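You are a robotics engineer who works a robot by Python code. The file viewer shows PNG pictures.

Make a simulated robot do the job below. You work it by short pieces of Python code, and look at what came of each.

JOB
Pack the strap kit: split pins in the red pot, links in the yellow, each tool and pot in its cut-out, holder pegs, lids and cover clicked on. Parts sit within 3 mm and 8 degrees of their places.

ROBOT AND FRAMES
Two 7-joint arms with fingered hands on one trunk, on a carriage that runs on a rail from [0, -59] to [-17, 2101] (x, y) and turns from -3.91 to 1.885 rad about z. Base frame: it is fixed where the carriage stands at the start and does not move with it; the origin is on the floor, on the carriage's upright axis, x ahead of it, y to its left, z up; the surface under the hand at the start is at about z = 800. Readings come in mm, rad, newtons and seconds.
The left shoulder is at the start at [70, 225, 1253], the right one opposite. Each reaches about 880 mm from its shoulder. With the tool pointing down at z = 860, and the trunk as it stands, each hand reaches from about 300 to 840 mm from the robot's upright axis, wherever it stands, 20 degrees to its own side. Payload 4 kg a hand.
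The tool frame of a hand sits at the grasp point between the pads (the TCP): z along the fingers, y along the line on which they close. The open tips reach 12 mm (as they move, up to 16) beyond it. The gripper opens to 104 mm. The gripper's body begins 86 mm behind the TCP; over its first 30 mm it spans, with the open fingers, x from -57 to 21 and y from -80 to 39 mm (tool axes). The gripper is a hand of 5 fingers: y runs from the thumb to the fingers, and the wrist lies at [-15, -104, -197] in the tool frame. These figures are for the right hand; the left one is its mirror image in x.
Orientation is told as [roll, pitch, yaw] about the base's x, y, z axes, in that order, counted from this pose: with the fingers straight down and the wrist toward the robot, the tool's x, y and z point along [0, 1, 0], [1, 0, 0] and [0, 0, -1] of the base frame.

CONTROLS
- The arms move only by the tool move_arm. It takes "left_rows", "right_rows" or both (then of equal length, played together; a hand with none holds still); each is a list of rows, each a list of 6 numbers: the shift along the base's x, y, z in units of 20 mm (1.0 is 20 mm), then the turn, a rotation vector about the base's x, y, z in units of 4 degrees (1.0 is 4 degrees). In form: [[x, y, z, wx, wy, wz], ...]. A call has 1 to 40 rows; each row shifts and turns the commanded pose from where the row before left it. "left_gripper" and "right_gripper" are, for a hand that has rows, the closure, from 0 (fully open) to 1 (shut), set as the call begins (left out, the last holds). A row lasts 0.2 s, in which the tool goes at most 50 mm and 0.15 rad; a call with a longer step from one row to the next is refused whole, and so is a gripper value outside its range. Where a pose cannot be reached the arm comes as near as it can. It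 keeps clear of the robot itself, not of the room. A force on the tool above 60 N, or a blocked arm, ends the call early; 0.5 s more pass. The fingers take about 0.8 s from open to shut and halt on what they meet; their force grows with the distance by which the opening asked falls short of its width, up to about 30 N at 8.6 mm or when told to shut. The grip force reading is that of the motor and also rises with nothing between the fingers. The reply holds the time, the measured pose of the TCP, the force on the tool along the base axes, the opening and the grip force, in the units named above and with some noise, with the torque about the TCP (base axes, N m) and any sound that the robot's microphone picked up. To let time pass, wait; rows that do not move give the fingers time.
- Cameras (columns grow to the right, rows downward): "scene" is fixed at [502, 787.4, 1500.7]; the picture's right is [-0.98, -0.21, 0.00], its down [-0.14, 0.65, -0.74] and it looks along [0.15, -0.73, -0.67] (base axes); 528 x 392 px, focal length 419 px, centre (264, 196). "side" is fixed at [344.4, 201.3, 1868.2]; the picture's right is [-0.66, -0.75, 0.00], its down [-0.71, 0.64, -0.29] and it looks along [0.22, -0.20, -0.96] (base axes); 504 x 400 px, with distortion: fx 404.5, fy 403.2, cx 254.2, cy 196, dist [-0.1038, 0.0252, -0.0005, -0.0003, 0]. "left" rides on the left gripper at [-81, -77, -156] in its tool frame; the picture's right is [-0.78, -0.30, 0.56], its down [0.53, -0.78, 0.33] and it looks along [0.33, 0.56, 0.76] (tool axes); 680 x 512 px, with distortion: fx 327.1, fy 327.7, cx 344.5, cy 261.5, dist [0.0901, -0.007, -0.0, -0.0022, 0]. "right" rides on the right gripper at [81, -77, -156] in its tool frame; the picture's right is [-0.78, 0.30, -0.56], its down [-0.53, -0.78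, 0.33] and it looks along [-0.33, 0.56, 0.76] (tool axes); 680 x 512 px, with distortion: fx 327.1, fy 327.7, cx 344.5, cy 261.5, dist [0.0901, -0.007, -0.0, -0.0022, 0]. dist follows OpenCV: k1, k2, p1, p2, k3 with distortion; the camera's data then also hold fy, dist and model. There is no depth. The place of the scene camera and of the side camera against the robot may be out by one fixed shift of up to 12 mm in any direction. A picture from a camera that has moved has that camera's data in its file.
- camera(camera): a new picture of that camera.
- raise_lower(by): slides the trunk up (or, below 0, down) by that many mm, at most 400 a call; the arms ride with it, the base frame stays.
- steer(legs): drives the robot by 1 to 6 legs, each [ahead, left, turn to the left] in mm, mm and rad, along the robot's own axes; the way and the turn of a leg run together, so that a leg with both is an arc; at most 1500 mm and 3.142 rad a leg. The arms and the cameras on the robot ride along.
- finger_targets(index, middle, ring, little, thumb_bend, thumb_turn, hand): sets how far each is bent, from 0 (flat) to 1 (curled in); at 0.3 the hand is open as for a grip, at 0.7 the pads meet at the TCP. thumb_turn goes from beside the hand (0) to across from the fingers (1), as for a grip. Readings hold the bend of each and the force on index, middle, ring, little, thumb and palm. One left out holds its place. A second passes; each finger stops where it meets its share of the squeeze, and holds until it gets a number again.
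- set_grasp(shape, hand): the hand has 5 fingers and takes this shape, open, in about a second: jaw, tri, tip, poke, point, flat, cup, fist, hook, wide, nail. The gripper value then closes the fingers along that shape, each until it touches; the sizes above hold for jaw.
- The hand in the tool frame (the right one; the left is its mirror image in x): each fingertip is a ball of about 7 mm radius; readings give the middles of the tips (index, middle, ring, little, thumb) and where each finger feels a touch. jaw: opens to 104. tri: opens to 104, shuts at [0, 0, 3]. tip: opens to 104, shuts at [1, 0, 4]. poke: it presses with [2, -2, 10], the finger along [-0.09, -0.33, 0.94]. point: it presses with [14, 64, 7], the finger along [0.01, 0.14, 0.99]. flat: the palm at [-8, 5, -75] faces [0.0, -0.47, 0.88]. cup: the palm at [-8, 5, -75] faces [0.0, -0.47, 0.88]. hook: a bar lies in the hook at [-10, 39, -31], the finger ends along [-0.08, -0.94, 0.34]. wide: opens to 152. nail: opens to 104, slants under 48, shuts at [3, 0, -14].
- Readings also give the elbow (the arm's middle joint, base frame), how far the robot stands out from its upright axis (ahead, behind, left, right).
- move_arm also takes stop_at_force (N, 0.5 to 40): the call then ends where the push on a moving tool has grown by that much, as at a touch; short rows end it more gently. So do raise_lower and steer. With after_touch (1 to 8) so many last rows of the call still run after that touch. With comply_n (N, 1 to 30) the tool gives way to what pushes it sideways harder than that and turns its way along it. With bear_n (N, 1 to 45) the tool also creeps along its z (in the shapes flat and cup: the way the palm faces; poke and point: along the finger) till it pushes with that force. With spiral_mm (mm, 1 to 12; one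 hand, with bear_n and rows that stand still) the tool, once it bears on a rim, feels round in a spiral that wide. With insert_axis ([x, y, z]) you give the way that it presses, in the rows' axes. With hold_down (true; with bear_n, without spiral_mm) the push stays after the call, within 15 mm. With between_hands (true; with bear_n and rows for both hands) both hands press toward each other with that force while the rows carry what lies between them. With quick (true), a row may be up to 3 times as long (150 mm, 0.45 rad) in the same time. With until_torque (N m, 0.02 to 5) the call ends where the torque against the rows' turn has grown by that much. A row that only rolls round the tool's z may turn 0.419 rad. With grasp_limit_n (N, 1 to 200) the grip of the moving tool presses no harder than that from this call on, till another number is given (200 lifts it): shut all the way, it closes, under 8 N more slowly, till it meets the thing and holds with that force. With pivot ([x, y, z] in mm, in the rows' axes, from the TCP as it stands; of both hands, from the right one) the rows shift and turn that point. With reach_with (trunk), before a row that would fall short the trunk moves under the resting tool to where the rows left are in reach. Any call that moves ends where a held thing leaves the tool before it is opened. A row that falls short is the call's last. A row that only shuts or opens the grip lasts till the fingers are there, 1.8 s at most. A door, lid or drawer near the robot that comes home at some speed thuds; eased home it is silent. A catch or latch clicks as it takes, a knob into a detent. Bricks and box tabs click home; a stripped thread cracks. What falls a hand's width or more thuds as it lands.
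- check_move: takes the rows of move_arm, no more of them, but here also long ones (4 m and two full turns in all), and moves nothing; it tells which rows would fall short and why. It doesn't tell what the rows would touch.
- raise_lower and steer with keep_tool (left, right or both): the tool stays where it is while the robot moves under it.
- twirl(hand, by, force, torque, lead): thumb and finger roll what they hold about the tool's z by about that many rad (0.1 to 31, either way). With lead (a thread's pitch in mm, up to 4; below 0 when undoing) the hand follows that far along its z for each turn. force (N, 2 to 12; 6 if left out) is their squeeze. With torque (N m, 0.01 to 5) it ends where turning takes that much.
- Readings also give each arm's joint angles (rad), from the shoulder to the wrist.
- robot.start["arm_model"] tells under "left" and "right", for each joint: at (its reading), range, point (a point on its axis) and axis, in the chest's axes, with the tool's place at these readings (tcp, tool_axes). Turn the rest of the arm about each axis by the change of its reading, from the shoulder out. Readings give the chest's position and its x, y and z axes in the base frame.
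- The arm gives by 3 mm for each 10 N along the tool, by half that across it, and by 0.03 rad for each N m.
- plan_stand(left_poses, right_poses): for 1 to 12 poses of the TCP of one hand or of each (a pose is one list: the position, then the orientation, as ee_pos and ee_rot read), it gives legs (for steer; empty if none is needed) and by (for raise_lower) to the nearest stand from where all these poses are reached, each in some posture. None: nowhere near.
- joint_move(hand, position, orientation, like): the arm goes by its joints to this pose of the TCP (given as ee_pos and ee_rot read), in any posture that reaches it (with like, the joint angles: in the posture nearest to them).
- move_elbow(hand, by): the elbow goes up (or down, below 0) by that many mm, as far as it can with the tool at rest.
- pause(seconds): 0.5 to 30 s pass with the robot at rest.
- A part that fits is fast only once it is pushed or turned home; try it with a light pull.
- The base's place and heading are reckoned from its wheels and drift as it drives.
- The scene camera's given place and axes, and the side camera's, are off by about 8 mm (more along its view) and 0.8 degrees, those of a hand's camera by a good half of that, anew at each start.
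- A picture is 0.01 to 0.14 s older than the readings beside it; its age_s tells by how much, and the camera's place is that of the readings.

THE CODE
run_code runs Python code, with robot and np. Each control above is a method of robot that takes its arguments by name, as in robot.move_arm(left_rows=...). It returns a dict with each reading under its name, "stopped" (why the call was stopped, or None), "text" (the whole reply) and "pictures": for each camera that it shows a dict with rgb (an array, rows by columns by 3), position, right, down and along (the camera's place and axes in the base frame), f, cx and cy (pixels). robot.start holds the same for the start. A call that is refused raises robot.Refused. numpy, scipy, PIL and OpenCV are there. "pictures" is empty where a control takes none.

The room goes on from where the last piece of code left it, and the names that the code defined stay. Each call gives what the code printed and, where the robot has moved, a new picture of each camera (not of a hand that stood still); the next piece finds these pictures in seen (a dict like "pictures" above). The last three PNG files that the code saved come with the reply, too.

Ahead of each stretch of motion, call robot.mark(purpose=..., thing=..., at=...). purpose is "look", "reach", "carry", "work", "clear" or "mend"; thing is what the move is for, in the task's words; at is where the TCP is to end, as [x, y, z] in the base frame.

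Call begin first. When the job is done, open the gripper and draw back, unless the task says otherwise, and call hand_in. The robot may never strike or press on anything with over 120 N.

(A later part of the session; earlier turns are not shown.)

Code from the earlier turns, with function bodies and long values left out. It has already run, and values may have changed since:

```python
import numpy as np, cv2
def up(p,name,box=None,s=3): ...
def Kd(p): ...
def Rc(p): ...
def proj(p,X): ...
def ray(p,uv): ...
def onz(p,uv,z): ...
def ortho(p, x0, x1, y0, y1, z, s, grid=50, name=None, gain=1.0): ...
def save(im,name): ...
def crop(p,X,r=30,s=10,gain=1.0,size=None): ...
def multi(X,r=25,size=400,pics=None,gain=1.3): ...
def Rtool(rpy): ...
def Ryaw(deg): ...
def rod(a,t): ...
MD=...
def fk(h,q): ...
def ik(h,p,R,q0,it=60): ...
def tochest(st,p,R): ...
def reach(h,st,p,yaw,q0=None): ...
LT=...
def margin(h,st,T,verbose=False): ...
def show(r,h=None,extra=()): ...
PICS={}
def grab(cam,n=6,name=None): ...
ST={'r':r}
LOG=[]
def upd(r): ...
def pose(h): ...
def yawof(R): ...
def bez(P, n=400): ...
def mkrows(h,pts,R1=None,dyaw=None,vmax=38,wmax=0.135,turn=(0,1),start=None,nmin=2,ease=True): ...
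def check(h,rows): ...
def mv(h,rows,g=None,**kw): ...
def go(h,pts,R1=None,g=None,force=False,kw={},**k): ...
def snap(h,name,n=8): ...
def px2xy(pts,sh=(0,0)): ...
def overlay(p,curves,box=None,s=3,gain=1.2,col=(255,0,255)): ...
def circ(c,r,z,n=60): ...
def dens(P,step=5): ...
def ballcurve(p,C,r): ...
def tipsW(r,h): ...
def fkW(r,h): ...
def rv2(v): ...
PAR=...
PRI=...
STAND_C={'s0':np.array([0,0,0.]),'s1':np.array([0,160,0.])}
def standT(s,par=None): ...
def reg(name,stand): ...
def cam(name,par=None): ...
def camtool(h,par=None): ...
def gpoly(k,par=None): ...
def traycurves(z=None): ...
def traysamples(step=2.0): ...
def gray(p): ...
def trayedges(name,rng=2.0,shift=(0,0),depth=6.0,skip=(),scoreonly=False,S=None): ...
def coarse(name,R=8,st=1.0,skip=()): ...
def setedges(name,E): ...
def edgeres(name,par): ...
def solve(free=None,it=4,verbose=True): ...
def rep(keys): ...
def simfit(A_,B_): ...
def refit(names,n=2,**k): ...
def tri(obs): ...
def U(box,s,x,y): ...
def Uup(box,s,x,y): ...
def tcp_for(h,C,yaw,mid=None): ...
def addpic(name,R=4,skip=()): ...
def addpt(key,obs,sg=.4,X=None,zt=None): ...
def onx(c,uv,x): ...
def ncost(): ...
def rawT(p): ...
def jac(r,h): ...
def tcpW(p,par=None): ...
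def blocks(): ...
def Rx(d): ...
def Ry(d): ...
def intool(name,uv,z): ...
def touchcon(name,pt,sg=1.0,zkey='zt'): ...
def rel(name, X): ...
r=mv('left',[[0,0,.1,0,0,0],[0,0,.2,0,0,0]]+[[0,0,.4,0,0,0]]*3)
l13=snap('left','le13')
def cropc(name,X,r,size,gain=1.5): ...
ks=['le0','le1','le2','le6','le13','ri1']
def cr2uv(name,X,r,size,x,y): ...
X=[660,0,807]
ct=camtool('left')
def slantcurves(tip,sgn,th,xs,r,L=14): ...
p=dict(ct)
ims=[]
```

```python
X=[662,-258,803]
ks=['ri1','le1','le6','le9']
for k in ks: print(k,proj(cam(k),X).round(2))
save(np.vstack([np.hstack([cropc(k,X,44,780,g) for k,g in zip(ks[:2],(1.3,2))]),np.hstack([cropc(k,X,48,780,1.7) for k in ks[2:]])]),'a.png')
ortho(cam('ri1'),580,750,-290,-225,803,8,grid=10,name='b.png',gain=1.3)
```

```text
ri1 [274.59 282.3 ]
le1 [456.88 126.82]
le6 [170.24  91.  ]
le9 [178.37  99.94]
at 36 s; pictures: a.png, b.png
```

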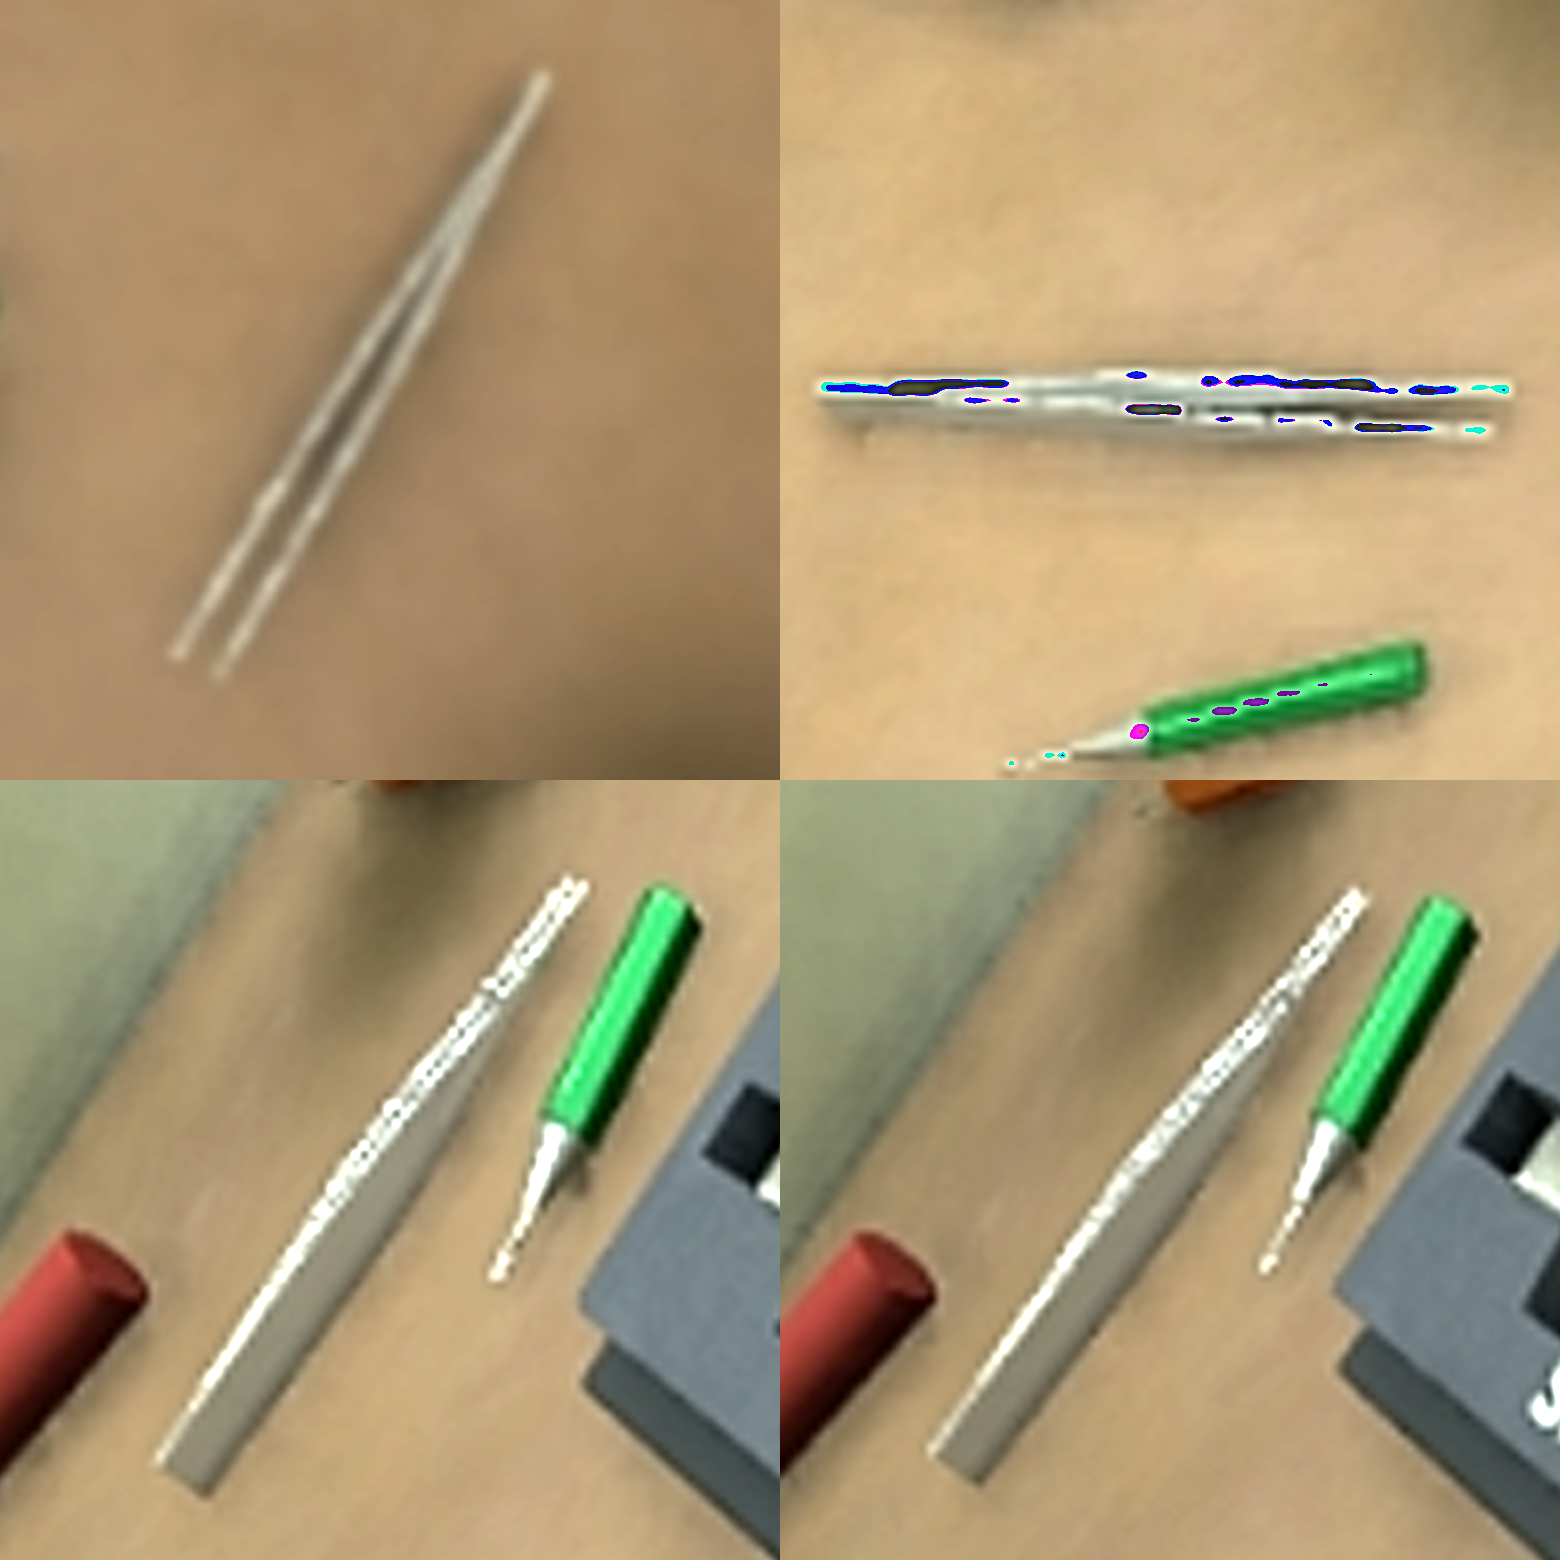

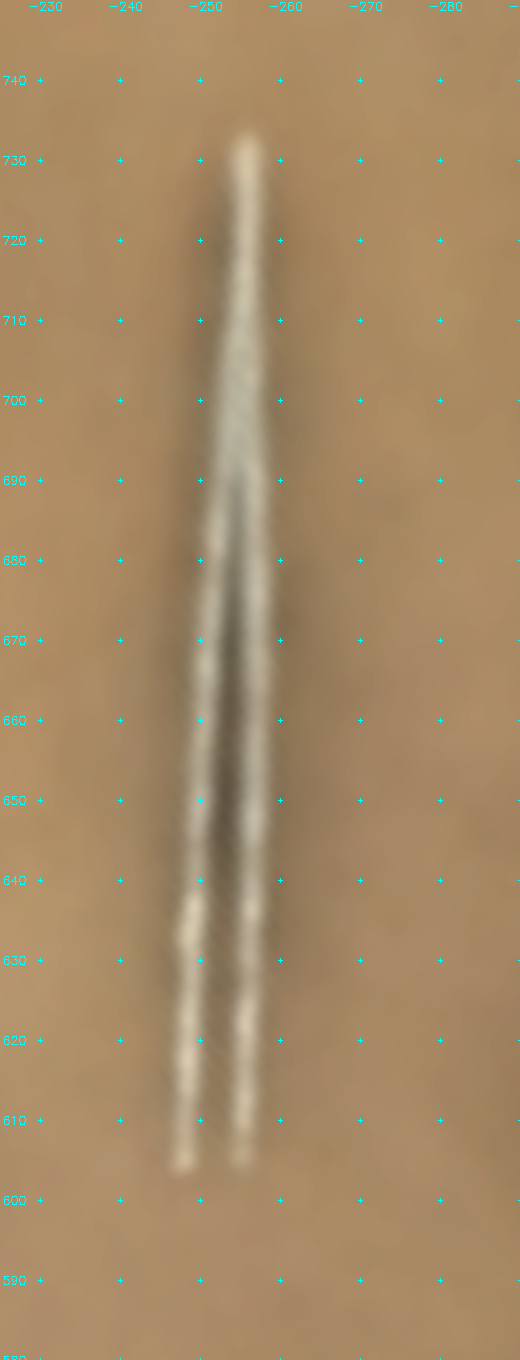

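```python
def reachR(h,st,p,R,q0=None):
    pc,Rc_,Rz,c=tochest(st,p,R); q,ep,er,pts=ik(h,pc,Rc_,MD[h]['at'] if q0 is None else q0)
    m=MD[h]['rng']; mg=np.minimum(q-m[:,0],m[:,1]-q); mg[3]=min(q[3]-.45,2.513-q[3])
    return (mg.min() if ep<1 and er<.01 else -ep/50-er),mg.argmin()+1,(pts@Rz.T+c)[3].round().tolist(),q
def tiltpose(tip,yaw,a,off=(-62,0,5)):
    R=Ryaw(yaw)@Ry(a); return np.array(tip)-R@np.array(off),R
print((Ryaw(-90)@Ry(40)@np.array([-1,0,0])).round(2))
TW={'tw':([665,-253,811],Ryaw(-92)),'P4':tiltpose([587,76,809],-88,40),'P3':tiltpose([656,1,808],12,40),'P1':tiltpose([680,222,800],-23,40),'P2':tiltpose([731,251,800],-89,40),
 'redA':tiltpose([683,398,820],-70,45),'redB':tiltpose([683,398,820],-20,45),'twT':([620,-42,819],Ryaw(1.5))}
for k in ['L1','L2','L3','yel','red','redT','yelT']: TW[k]=(LT[k][0],Ryaw(LT[k][1]))
q0=ST['r']['left_joint angles'];res=[]
for y in [60,100,130,158]:
    for hd in [-.7,-.85,-1.,-1.15]:
        for z in [1252,1200]:
            ms={k:reachR('left',(y,hd,z),*v)[0] for k,v in TW.items()}; kk=min(ms,key=ms.get); res.append((round(ms[kk],2),kk,y,hd,z))
res.sort(reverse=True); print(res[:10])
for st in [(100,-1.,1252)]:
    for k,v in TW.items(): o=reachR('left',st,*v); print(k,round(o[0],2),o[1],o[2])
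    print(reachR('right',st,[515,-246,1090],Ryaw(0),ST['r']['right_joint angles']))
```

```text
[-0.77 -0.   -0.64]
[(np.float64(0.04), 'P3', 130, -0.85, 1252), (np.float64(0.04), 'P3', 60, -0.85, 1252), (np.float64(0.03), 'P3', 158, -0.85, 1200), (np.float64(0.03), 'P3', 158, -1.0, 1252), (np.float64(0.03), 'P3', 158, -1.0, 1200), (np.float64(0.03), 'P3', 158, -1.15, 1252), (np.float64(0.03), 'P3', 130, -0.85, 1200), (np.float64(0.03), 'P3', 130, -1.0, 1252), (np.float64(0.03), 'P3', 130, -1.0, 1200), (np.float64(0.03), 'P3', 130, -1.15, 1252)]
tw 0.5 4 [480.0, 97.0, 1034.0]
P4 0.25 1 [346.0, 440.0, 1095.0]
P3 0.03 6 [535.0, 211.0, 1116.0]
P1 0.44 1 [323.0, 414.0, 1044.0]
P2 0.45 1 [348.0, 415.0, 1058.0]
redA 0.23 1 [248.0, 449.0, 1069.0]
redB 0.35 1 [243.0, 423.0, 1033.0]
twT 0.48 6 [384.0, 259.0, 966.0]
L1 0.42 1 [325.0, 422.0, 1054.0]
L2 0.19 1 [95.0, 405.0, 1052.0]
L3 0.2 1 [212.0, 449.0, 1068.0]
yel 0.67 1 [381.0, 382.0, 1042.0]
red 0.47 1 [301.0, 414.0, 1034.0]
redT 0.35 4 [370.0, 292.0, 971.0]
yelT 0.24 4 [338.0, 355.0, 994.0]
(np.float64(0.020000000000000018), np.int64(2), [123.0, -251.0, 1146.0], array([ 1.17613787, -0.38143   , -0.7595523 ,  1.04446555,  0.64894159,
       -1.43127164,  0.00689795]))
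at 36 s; pictures: none, as the robot has not moved
```

```python
def legs_to(y,hd):
    x0,y0,h0=ST['r']['robot x, y, heading']; c=ST['r']['chest position']; ax=np.array(ST['r']['chest axes'][0]); h0=np.arctan2(ax[1],ax[0])
    dy=y-c[1]; dx=-dy*17/2160
    L=[]
    if abs(dy)>3: L.append([float(dx*np.cos(h0)+dy*np.sin(h0)),float(-dx*np.sin(h0)+dy*np.cos(h0)),0.])
    if abs(hd-h0)>.01: L.append([0.,0.,float(hd-h0)])
    return L
robot.mark(purpose='reach',thing='tweezers',at=[665,-253,870])
r=upd(robot.steer(legs=legs_to(110,-.92),keep_tool='both')); show(r)
STAND_C['s2']=np.array([0,110,0.]); PAR['s2']=np.zeros(3); PRI['s2']=(np.zeros(3),np.array([1.5,2,.003]))
l14=snap('left','le14'); reg('le14','s2'); addpic('le14')
r2=snap('right','ri2'); reg('ri2','s2'); addpic('ri2')
solve(it=2,verbose=False); rep(['s2'])
rows=mkrows('left',[[715,200,900],[665,-253,900],[665,-253,865]],Ryaw(-92)); print(len(rows),check('left',rows))
```

```text
stopped: None t 40.3
left pos [732.6, 250.1, 818.3] rot [0.2, -2.5, -96.8] F [0.5, -0.2, 0.6] w 0.0 g 13.7
   ff [0.0, 0.1, 0.0, 0.0, 0.0, 0.1] tips [-4.1, 2.8, -13.9] [-2.2, -6.0, -16.4] q [-0.243, 1.105, 0.284, 0.881, 1.916, -1.337, -1.721] el [455.4, 391.5, 1107.8]
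right pos [516.5, -241.8, 1091.4] rot [0.1, 0.0, 0.7] F [0.6, -0.6, -1.3] w 103.4 g 0.2
   ff [0.0, 0.1, 0.0, 0.0, 0.0, 0.1] tips [5.9, 58.4, 3.6] [0.2, -58.3, 1.6] q [1.143, -0.293, -0.705, 1.131, 0.625, -1.484, 0.009] el [133.7, -252.9, 1133.0]
   chest [-1.0, 110.1, 1252.5] base [-1.4, 106.4, -0.921]
le14 coarse [32.9  0.  -2. ] 249
ri2 coarse [30.2 -1.   0.5] 155
s2 [0.0101, -0.2188, 0.0012] sd [0.5961, 0.9891, 0.0013]
17 every row is in reach
left fingertips at the last pose, as now bent (base frame): [[660.0, -255.0, 880.0], [672.0, -250.0, 925.0], [689.0, -249.0, 931.0], [701.0, -249.0, 937.0], [662.0, -246.0, 882.0]]
at 40 s; pictures: scene, side
```

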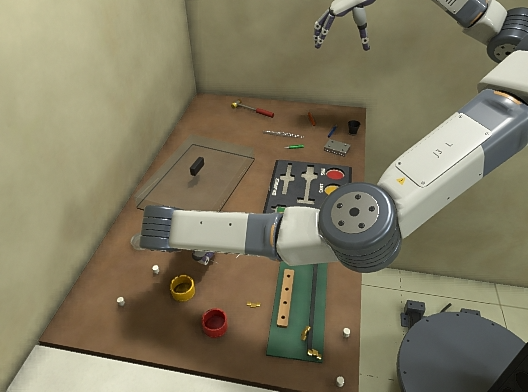

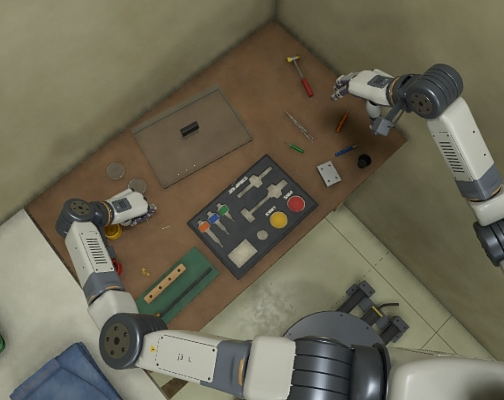

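```python
r=go('left',[[722,215,875],[672,-5,865]],Ryaw(-92)); 
r=upd(robot.set_grasp(shape='tip',hand='left')); show(r,'left')
l15=snap('left','le15',12); reg('le15','s2'); addpic('le15')
c=cam('le15')
ortho(c,555,645,50,100,812,14,grid=10,name='a.png',gain=1.3)
ortho(c,430,680,-140,190,815,4,grid=20,name='b.png',gain=1.3)
```

```text
stopped: None t 43.5
left pos [669.8, -3.8, 866.0] rot [0.0, 0.2, -91.9] F [0.2, 0.4, 0.1] w 89.4 g 0.0
   ff [0.0, 0.0, 0.1, 0.0, 0.1, 0.0] tips [0.7, 57.0, 1.3] [0.2, -55.3, 2.2] q [0.113, 1.089, -0.169, 1.491, 1.555, -1.019, -0.827] el [482.8, 341.4, 1094.7]
   chest [-1.9, 109.8, 1253.1] base [-1.4, 106.4, -0.921]
le15 coarse [60.1  0.   0.5] 337
at 44 s; pictures: scene, left, side, a.png, b.png
```

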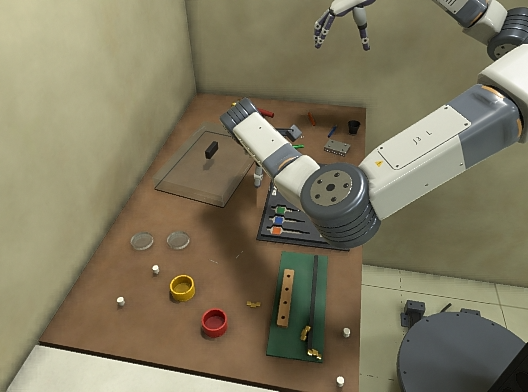

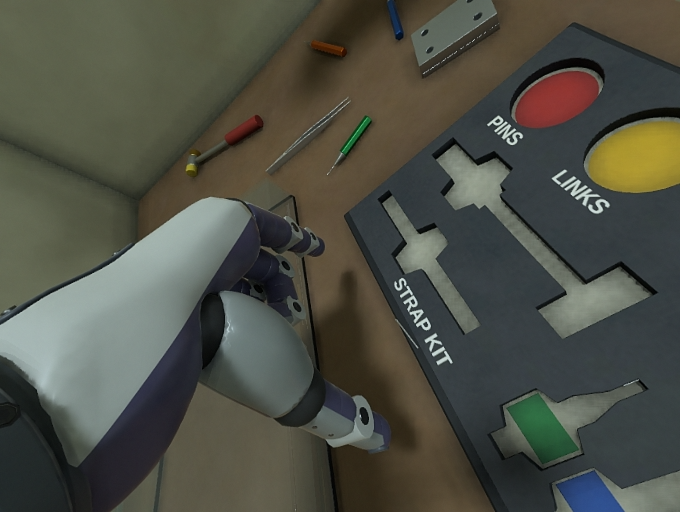

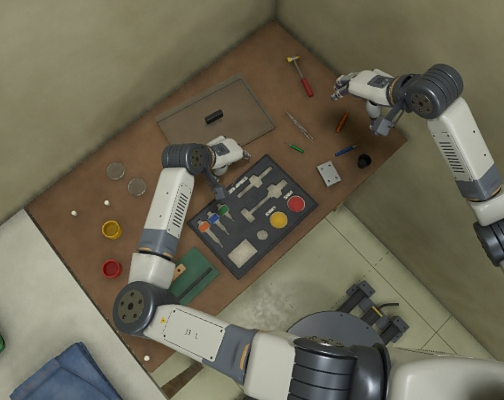

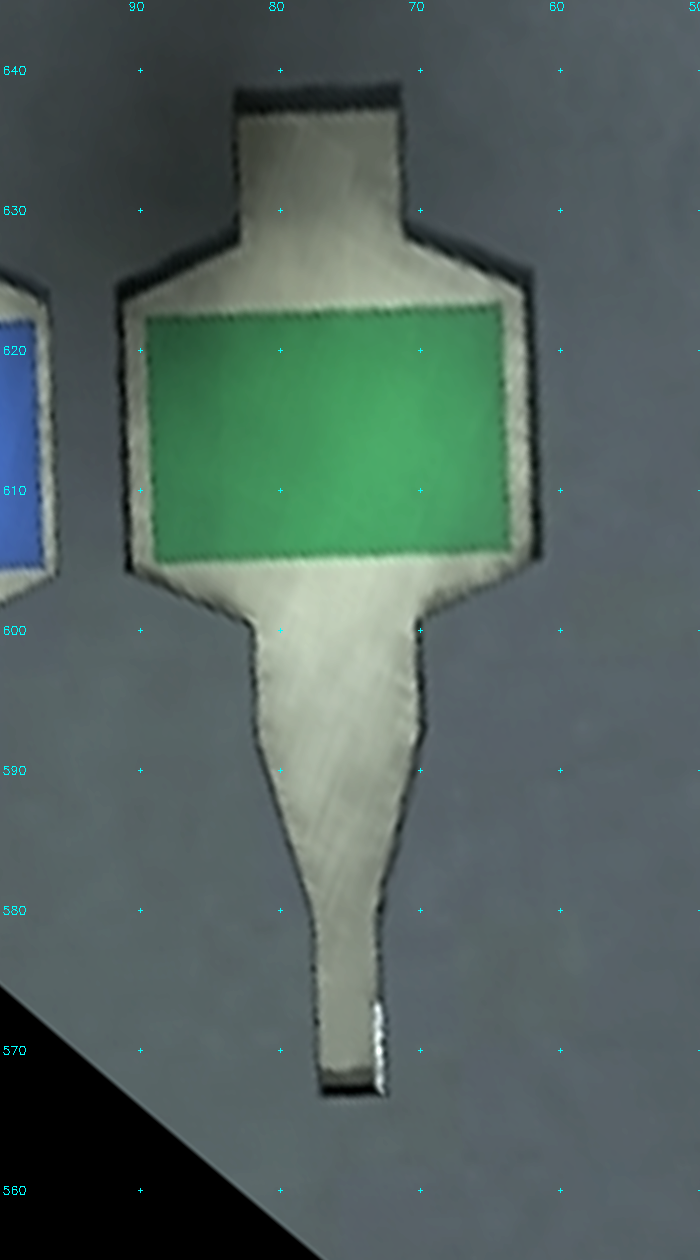

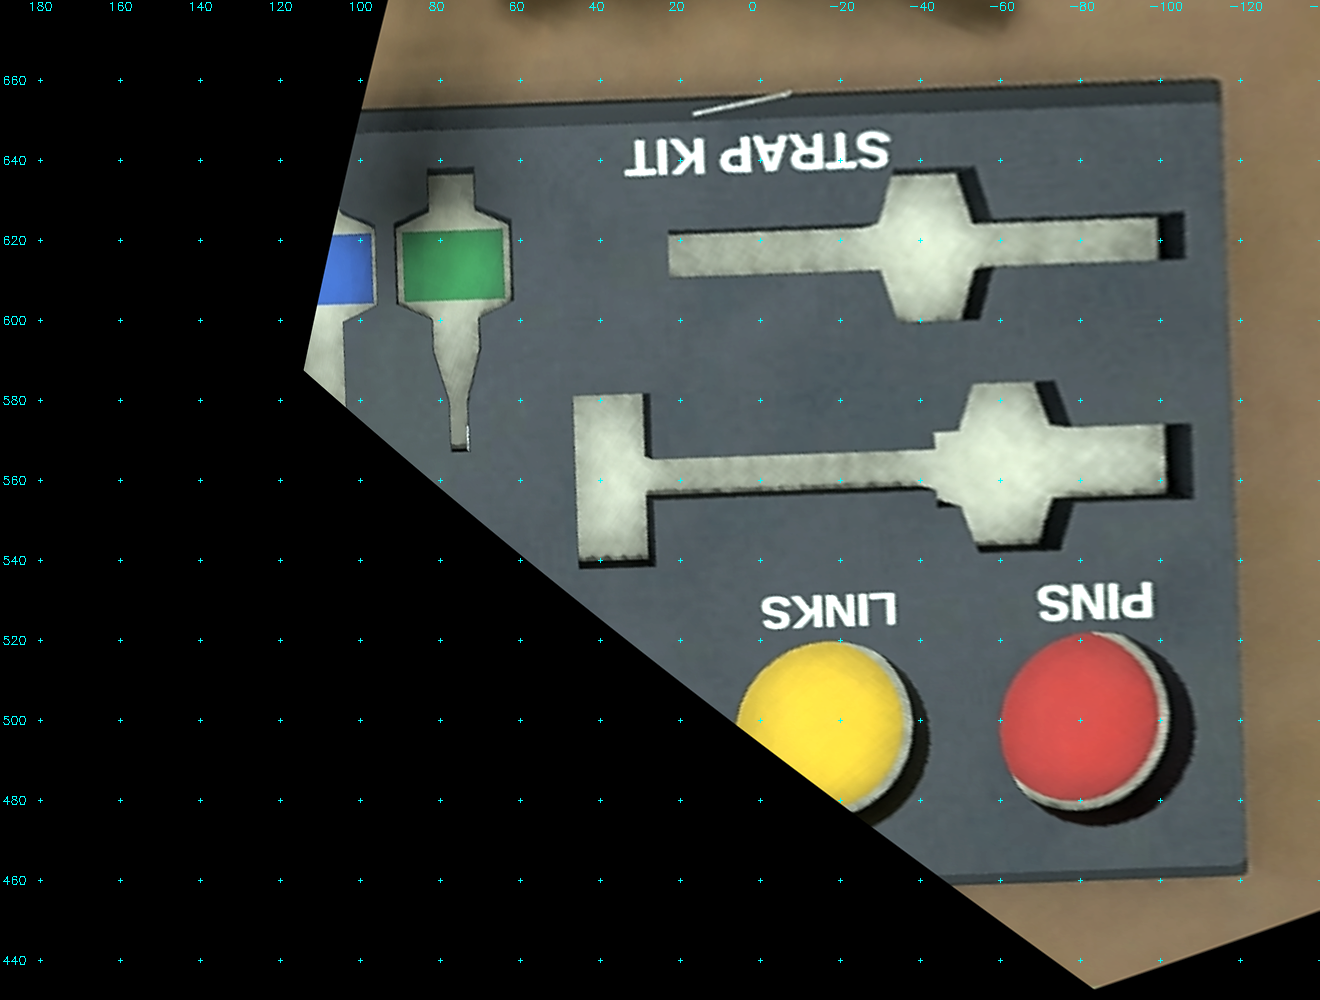

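```python
grab('side',8,'si2');grab('scene',8,'sc2')
a=ortho(PICS['si1'],650,1020,-280,200,800,1.7); b=ortho(PICS['si2'],650,1020,-280,200,800,1.7)
c_=ortho(PICS['sc1'],650,1020,-280,200,800,1.7); d=ortho(PICS['sc2'],650,1020,-280,200,800,1.7)
save(np.vstack([np.hstack([a,b]),np.hstack([c_,d])]),'a.png')
X=[573,76,813]
save(np.hstack([cropc('le15',X,22,780,1.7),cropc('le14',X,16,780,1.7)]),'b.png')
print('P4 other',tri({'le6':cr2uv('le6',X,16,520,218,234),'le13':cr2uv('le13',X,16,520,212,238),'le0':cr2uv('le0',X,16,520,312,235)}))
print(onz(cam('le15'),proj(cam('le15'),[573.5,73,812]),814))
for x in LOG[-4:]: print(x['t'],x['left_ee_pos'],x['left_ft_force'],[k for k in x if k not in robot.start])
```

```text
P4 other (array([573.03952271,  72.51830062, 813.39194761]), [[-0.0, 0.2], [0.5, -0.3], [0.0, -0.5]])
[573.64474749  73.05754933 814.        ]
36.5 [731.5, 247.4, 818.6] [1.3, -0.2, 0.2] ["left joints allow a turn about the tool's z of"]
40.3 [732.6, 250.1, 818.3] [0.5, -0.2, 0.6] []
42.6 [669.8, -4.1, 866.3] [0.1, -0.6, 1.2] ["left joints allow a turn about the tool's z of"]
43.5 [669.8, -3.8, 866.0] [0.2, 0.4, 0.1] []
at 44 s; pictures: a.png, b.png
```

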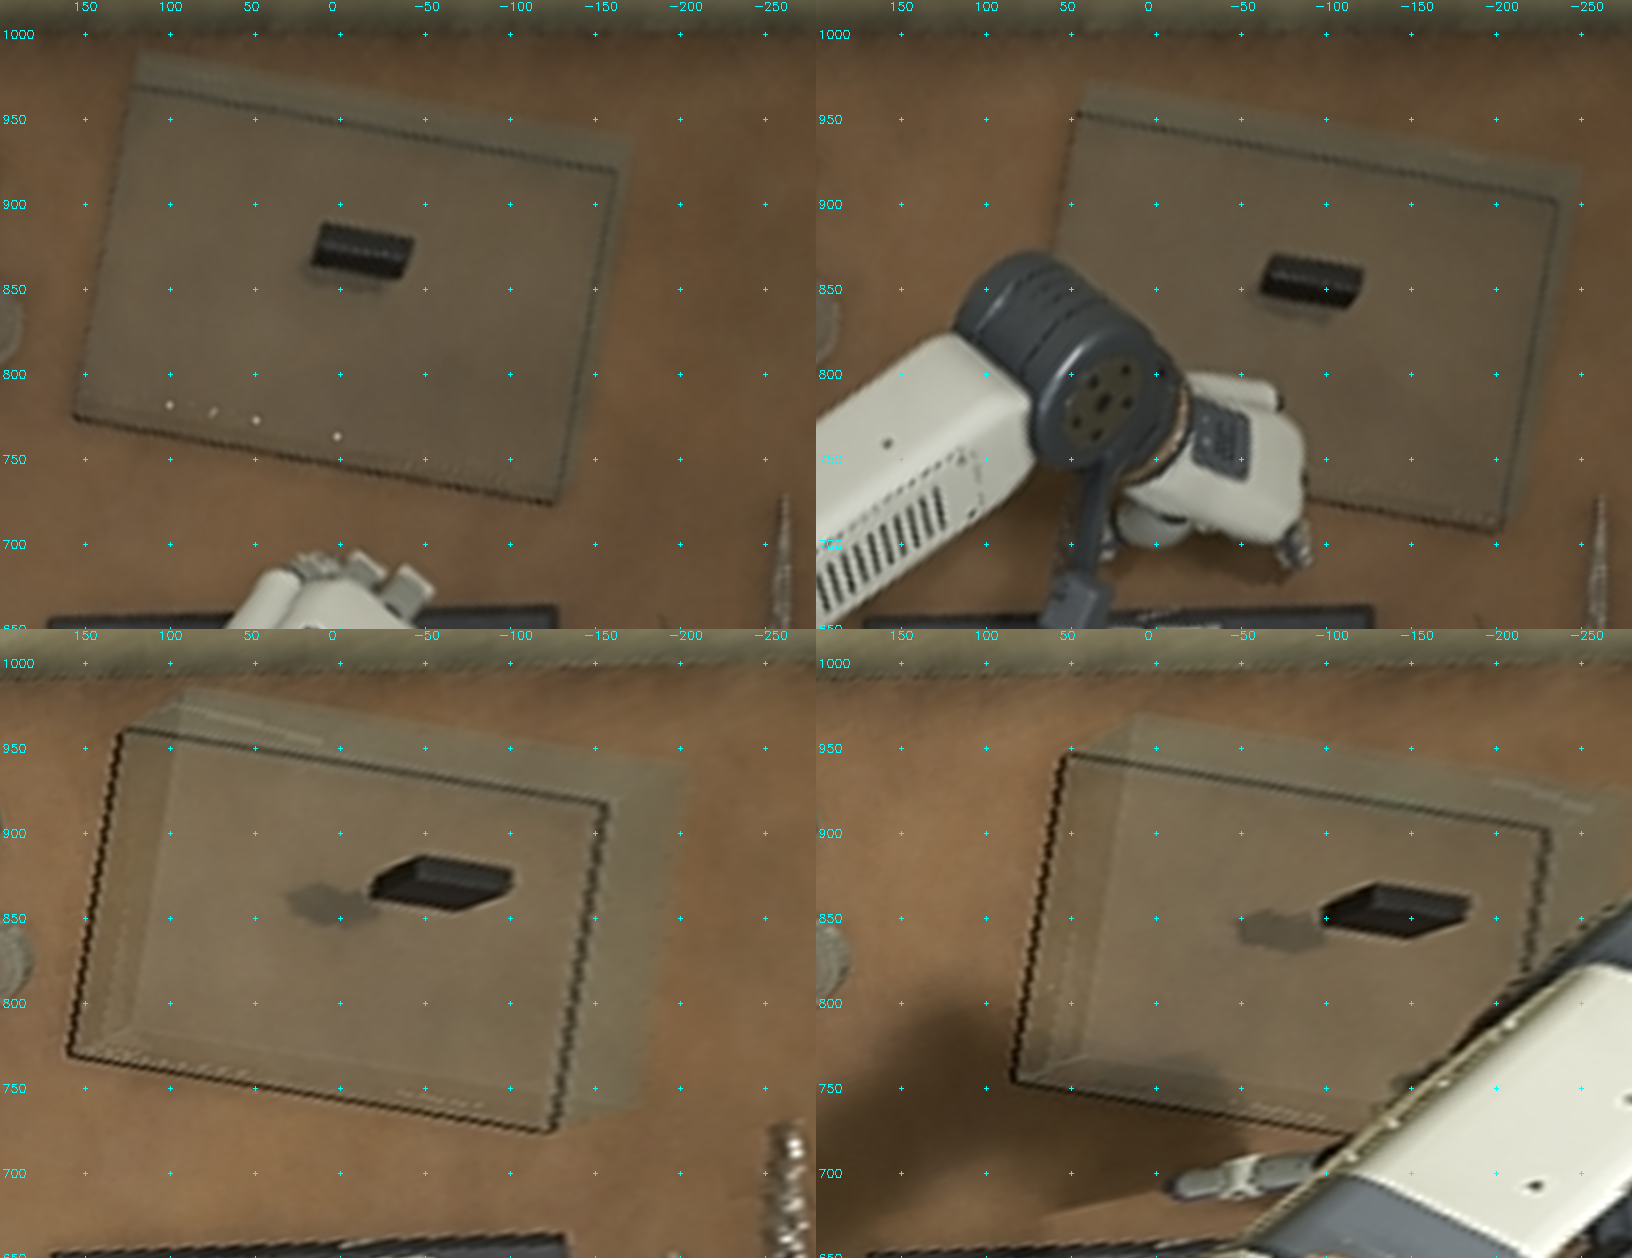

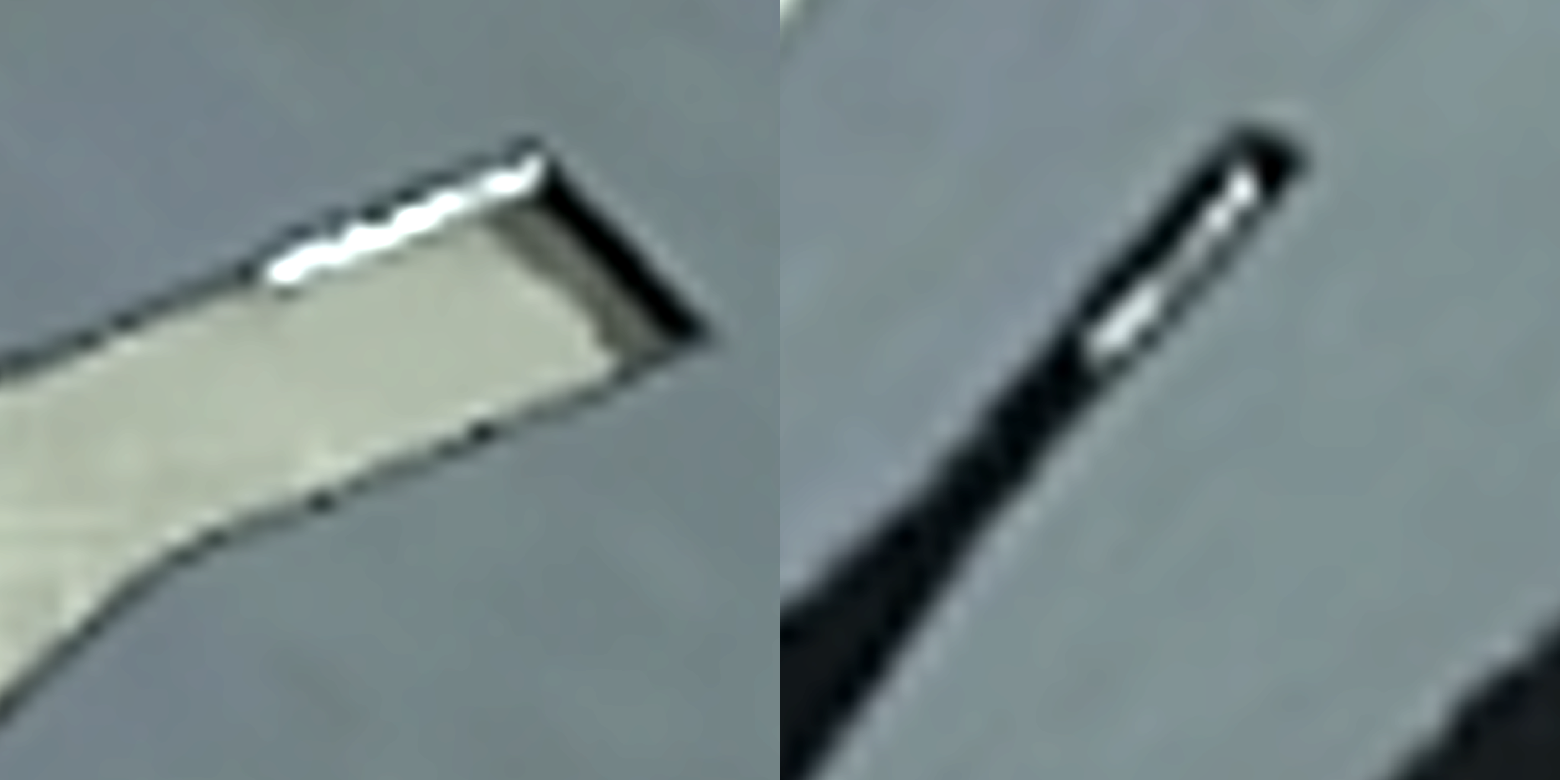

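```python
d1=np.abs(PICS['si2']['rgb'].astype(int)-PICS['si1']['rgb']).max(2); d2=np.abs(PICS['sc2']['rgb'].astype(int)-PICS['sc1']['rgb']).max(2)
save(np.hstack([cv2.resize(np.clip(d1*4,0,255).astype(np.uint8),(756,600)),cv2.resize(np.clip(d2*4,0,255).astype(np.uint8),(808,600))]),'a.png')
save(overlay(PICS['le15'],[],(255,85,385,185),10,1.8),'b.png')
save(overlay(PICS['ri2'],[],(205,230,305,320),10,1.3),'c.png')
```

```text
at 44 s; pictures: a.png, b.png, c.png
```

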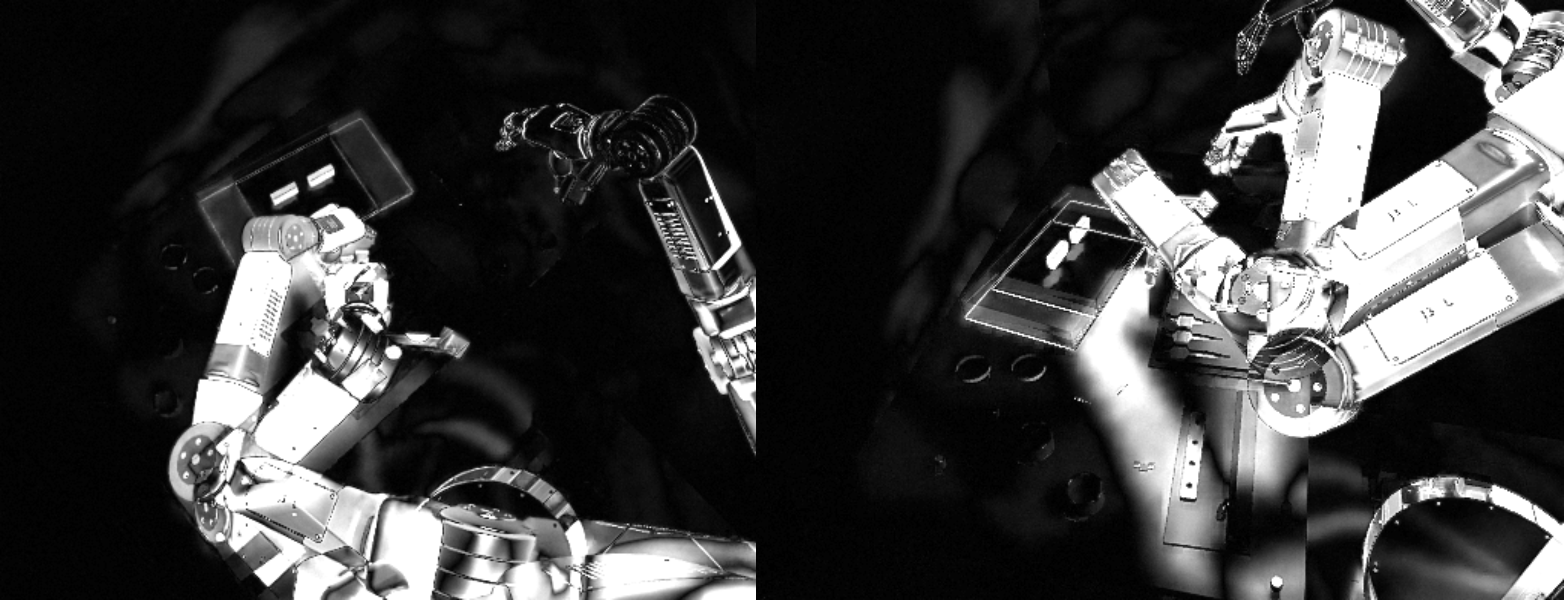

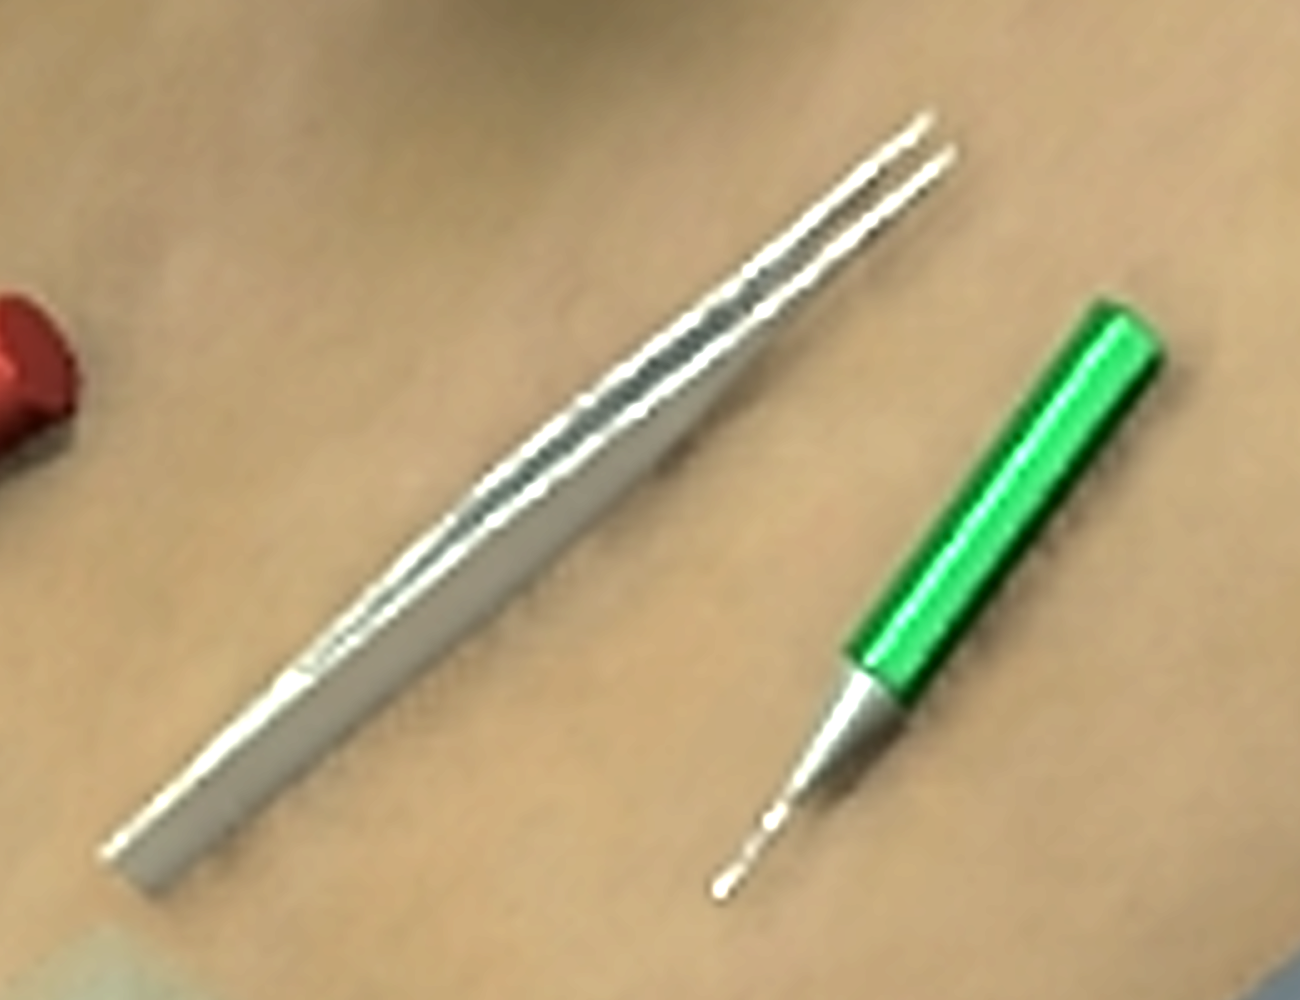

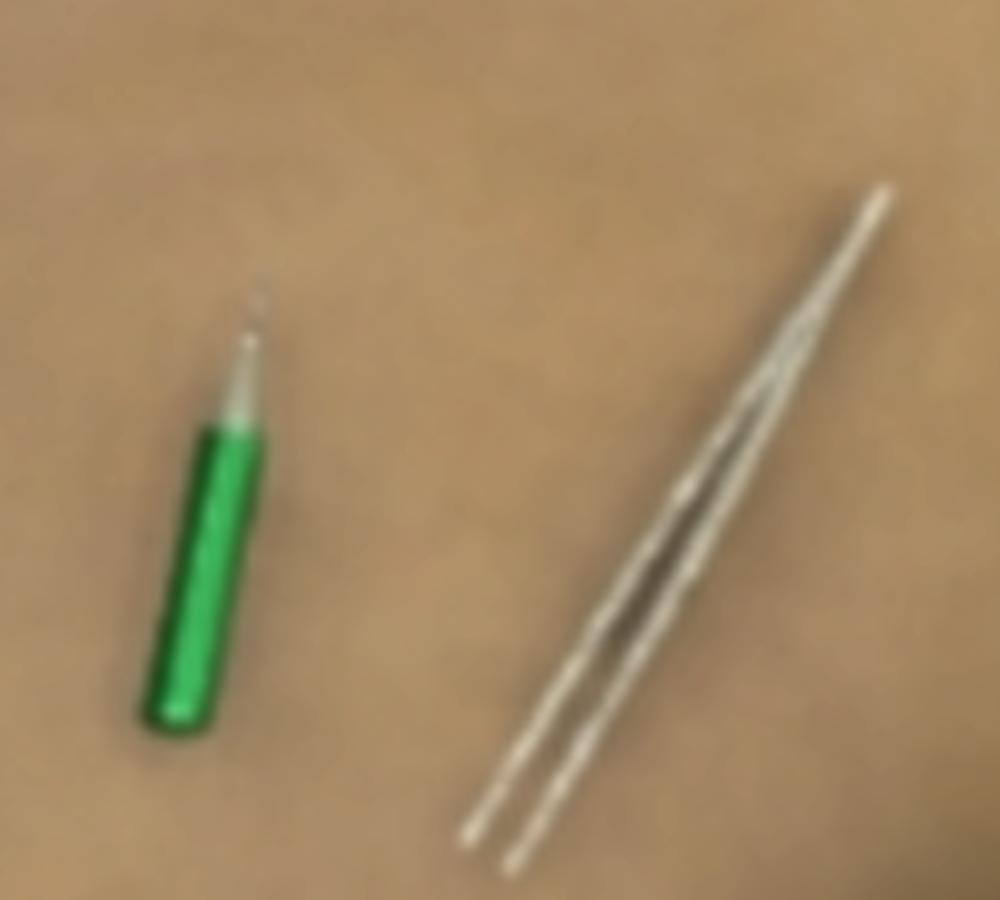

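```python
bL=(255,85);bR=(205,230)
addpt('twJ',{'le15':U(bL,10,104,855),'ri2':U(bR,10,883,190)},sg=.5)
addpt('twA',{'le15':U(bL,10,955,148),'ri2':U(bR,10,465,845)},sg=.5)
addpt('twB',{'le15':U(bL,10,933,110),'ri2':U(bR,10,508,872)},sg=.5)
addpt('grS',{'le15':U(bL,10,878,680),'ri2':U(bR,10,233,430)},sg=.7)
addpt('grE',{'le15':U(bL,10,1135,325),'ri2':U(bR,10,177,718)},sg=.8)
solve(it=3); rep(['p_twJ','p_twA','p_twB','p_grS','p_grE','m_right','zt','zf'])
J=PAR['p_twJ']; Tm=(PAR['p_twA']+PAR['p_twB'])/2; d=(J-Tm); d[2]=0; L=np.linalg.norm(d); d/=L
G=Tm+d*60; ywT=np.degrees(np.arctan2(d[1],d[0]))-90; print(G,L,ywT)
C=rel('le15',[G[0],G[1],PAR['zt'][0]]); print(C)
tg=tcp_for('left',C+[0,0,11+16],ywT,mid=(0,0))
robot.mark(purpose='reach',thing='tweezers',at=(tg-[0,0,15]).round(1).tolist())
r=go('left',[tg+[0,12,38],tg],Ryaw(ywT),g=0.78,kw=dict(grasp_limit_n=3)); show(r,'left'); print(r['left_fingertips'])
l16=snap('left','le16'); reg('le16','s2'); addpic('le16')
save(overlay(l16,[],(240,220,480,400),5,1.8),'a.png')
```

```text
{'Ele0': (0.14, 306), 'Eri0': (0.2, 151), 'Ele1': (0.23, 348), 'Eri1': (0.21, 152), 'Ele2': (0.19, 106), 'Ele3': (0.22, 104), 'Ele4': (0.16, 114), 'Ele6': (0.15, 422), 'Ele7': (0.13, 438), 'Ele8': (0.15, 433), 'Ele9': (0.15, 446), 'Ele10': (0.19, 165), 'Ele11': (0.14, 146), 'Ele12': (0.14, 139), 'Ele13': (0.13, 248), 'Ele14': (0.12, 249), 'Eri2': (0.16, 155), 'Ele15': (0.2, 337), 'Ple2': (0.31, 4), 'Ple0': (0.57, 8), 'Ple3': (0.38, 2), 'Ple4': (0.4, 4), 'Ple6': (0.17, 4), 'Ple7': (0.66, 2), 'Ple8': (0.06, 4), 'Ple10': (0.07, 2), 'Ple15': (0.09, 10), 'Pri2': (0.08, 10), 'Bl2i': (1.36, 2), 'Bl2t': (0.79, 2), 'Bl0i': (0.35, 2), 'Bl0m': (0.53, 2), 'Bl0r': (0.81, 2), 'Bl0t': (1.14, 2), 'Br0i': (0.51, 2), 'Br0m': (0.47, 2), 'Br0r': (1.36, 2), 'Br0t': (0.78, 2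), 'Bl6i': (0.88, 2), 'Bl6t': (1.07, 2), 'XzP1b': (0.05, 1), 'XzP1a': (0.04, 1), 'XzP1c': (0.25, 1), 'XzP1d': (0.17, 1), 'Xtle7': (1.45, 1), 'XzP2a': (0.07, 1), 'XzP2b': (0.01, 1)}
p_twJ [727.78, -254.44, 809.31] sd [1.11, 1.24, 1.56]
p_twA [602.95, -247.59, 805.12] sd [0.8, 1.05, 1.46]
p_twB [602.66, -254.58, 805.49] sd [0.81, 1.07, 1.46]
p_grS [636.98, -191.76, 805.0] sd [0.88, 1.16, 1.68]
p_grE [598.0, -205.97, 805.29] sd [0.88, 1.28, 1.75]
m_right [1.1113, 1.7523, 2.2825, 0.0028, 0.0031, -0.0032] sd [1.198, 1.3212, 1.0731, 0.0057, 0.005, 0.0041]
zt [799.65] sd [1.15]
zf [815.51] sd [1.15]
[ 662.78624916 -252.69665639  805.30807363] 125.01920838308713 -91.5363883489903
[ 659.80914264 -253.65334612  797.95814289]
stopped: None t 46.1
left pos [660.4, -254.3, 824.0] rot [-0.1, 0.2, -91.9] F [-0.1, 0.2, 0.7] w 21.8 g 0.0
   ff [0.1, 0.1, 0.0, 0.0, 0.0, 0.0] tips [-1.7, 16.0, 3.3] [-1.2, -16.4, 2.6] q [0.806, 0.496, -0.536, 0.855, 1.157, -1.025, -0.799] el [482.1, 100.4, 1053.2]
   extra {"left joints allow a turn about the tool's z of": [0.349, -2.269]}
   chest [-1.9, 109.9, 1253.1] base [-1.4, 106.4, -0.921]
[[-1.7, 16.0, 3.3], [8.0, -3.4, -50.0], [24.9, -6.4, -57.1], [35.9, -8.0, -63.7], [-1.2, -16.4, 2.6]]
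le16 coarse [0. 4. 4.] 0
at 46 s; pictures: scene, left, side, a.png
```

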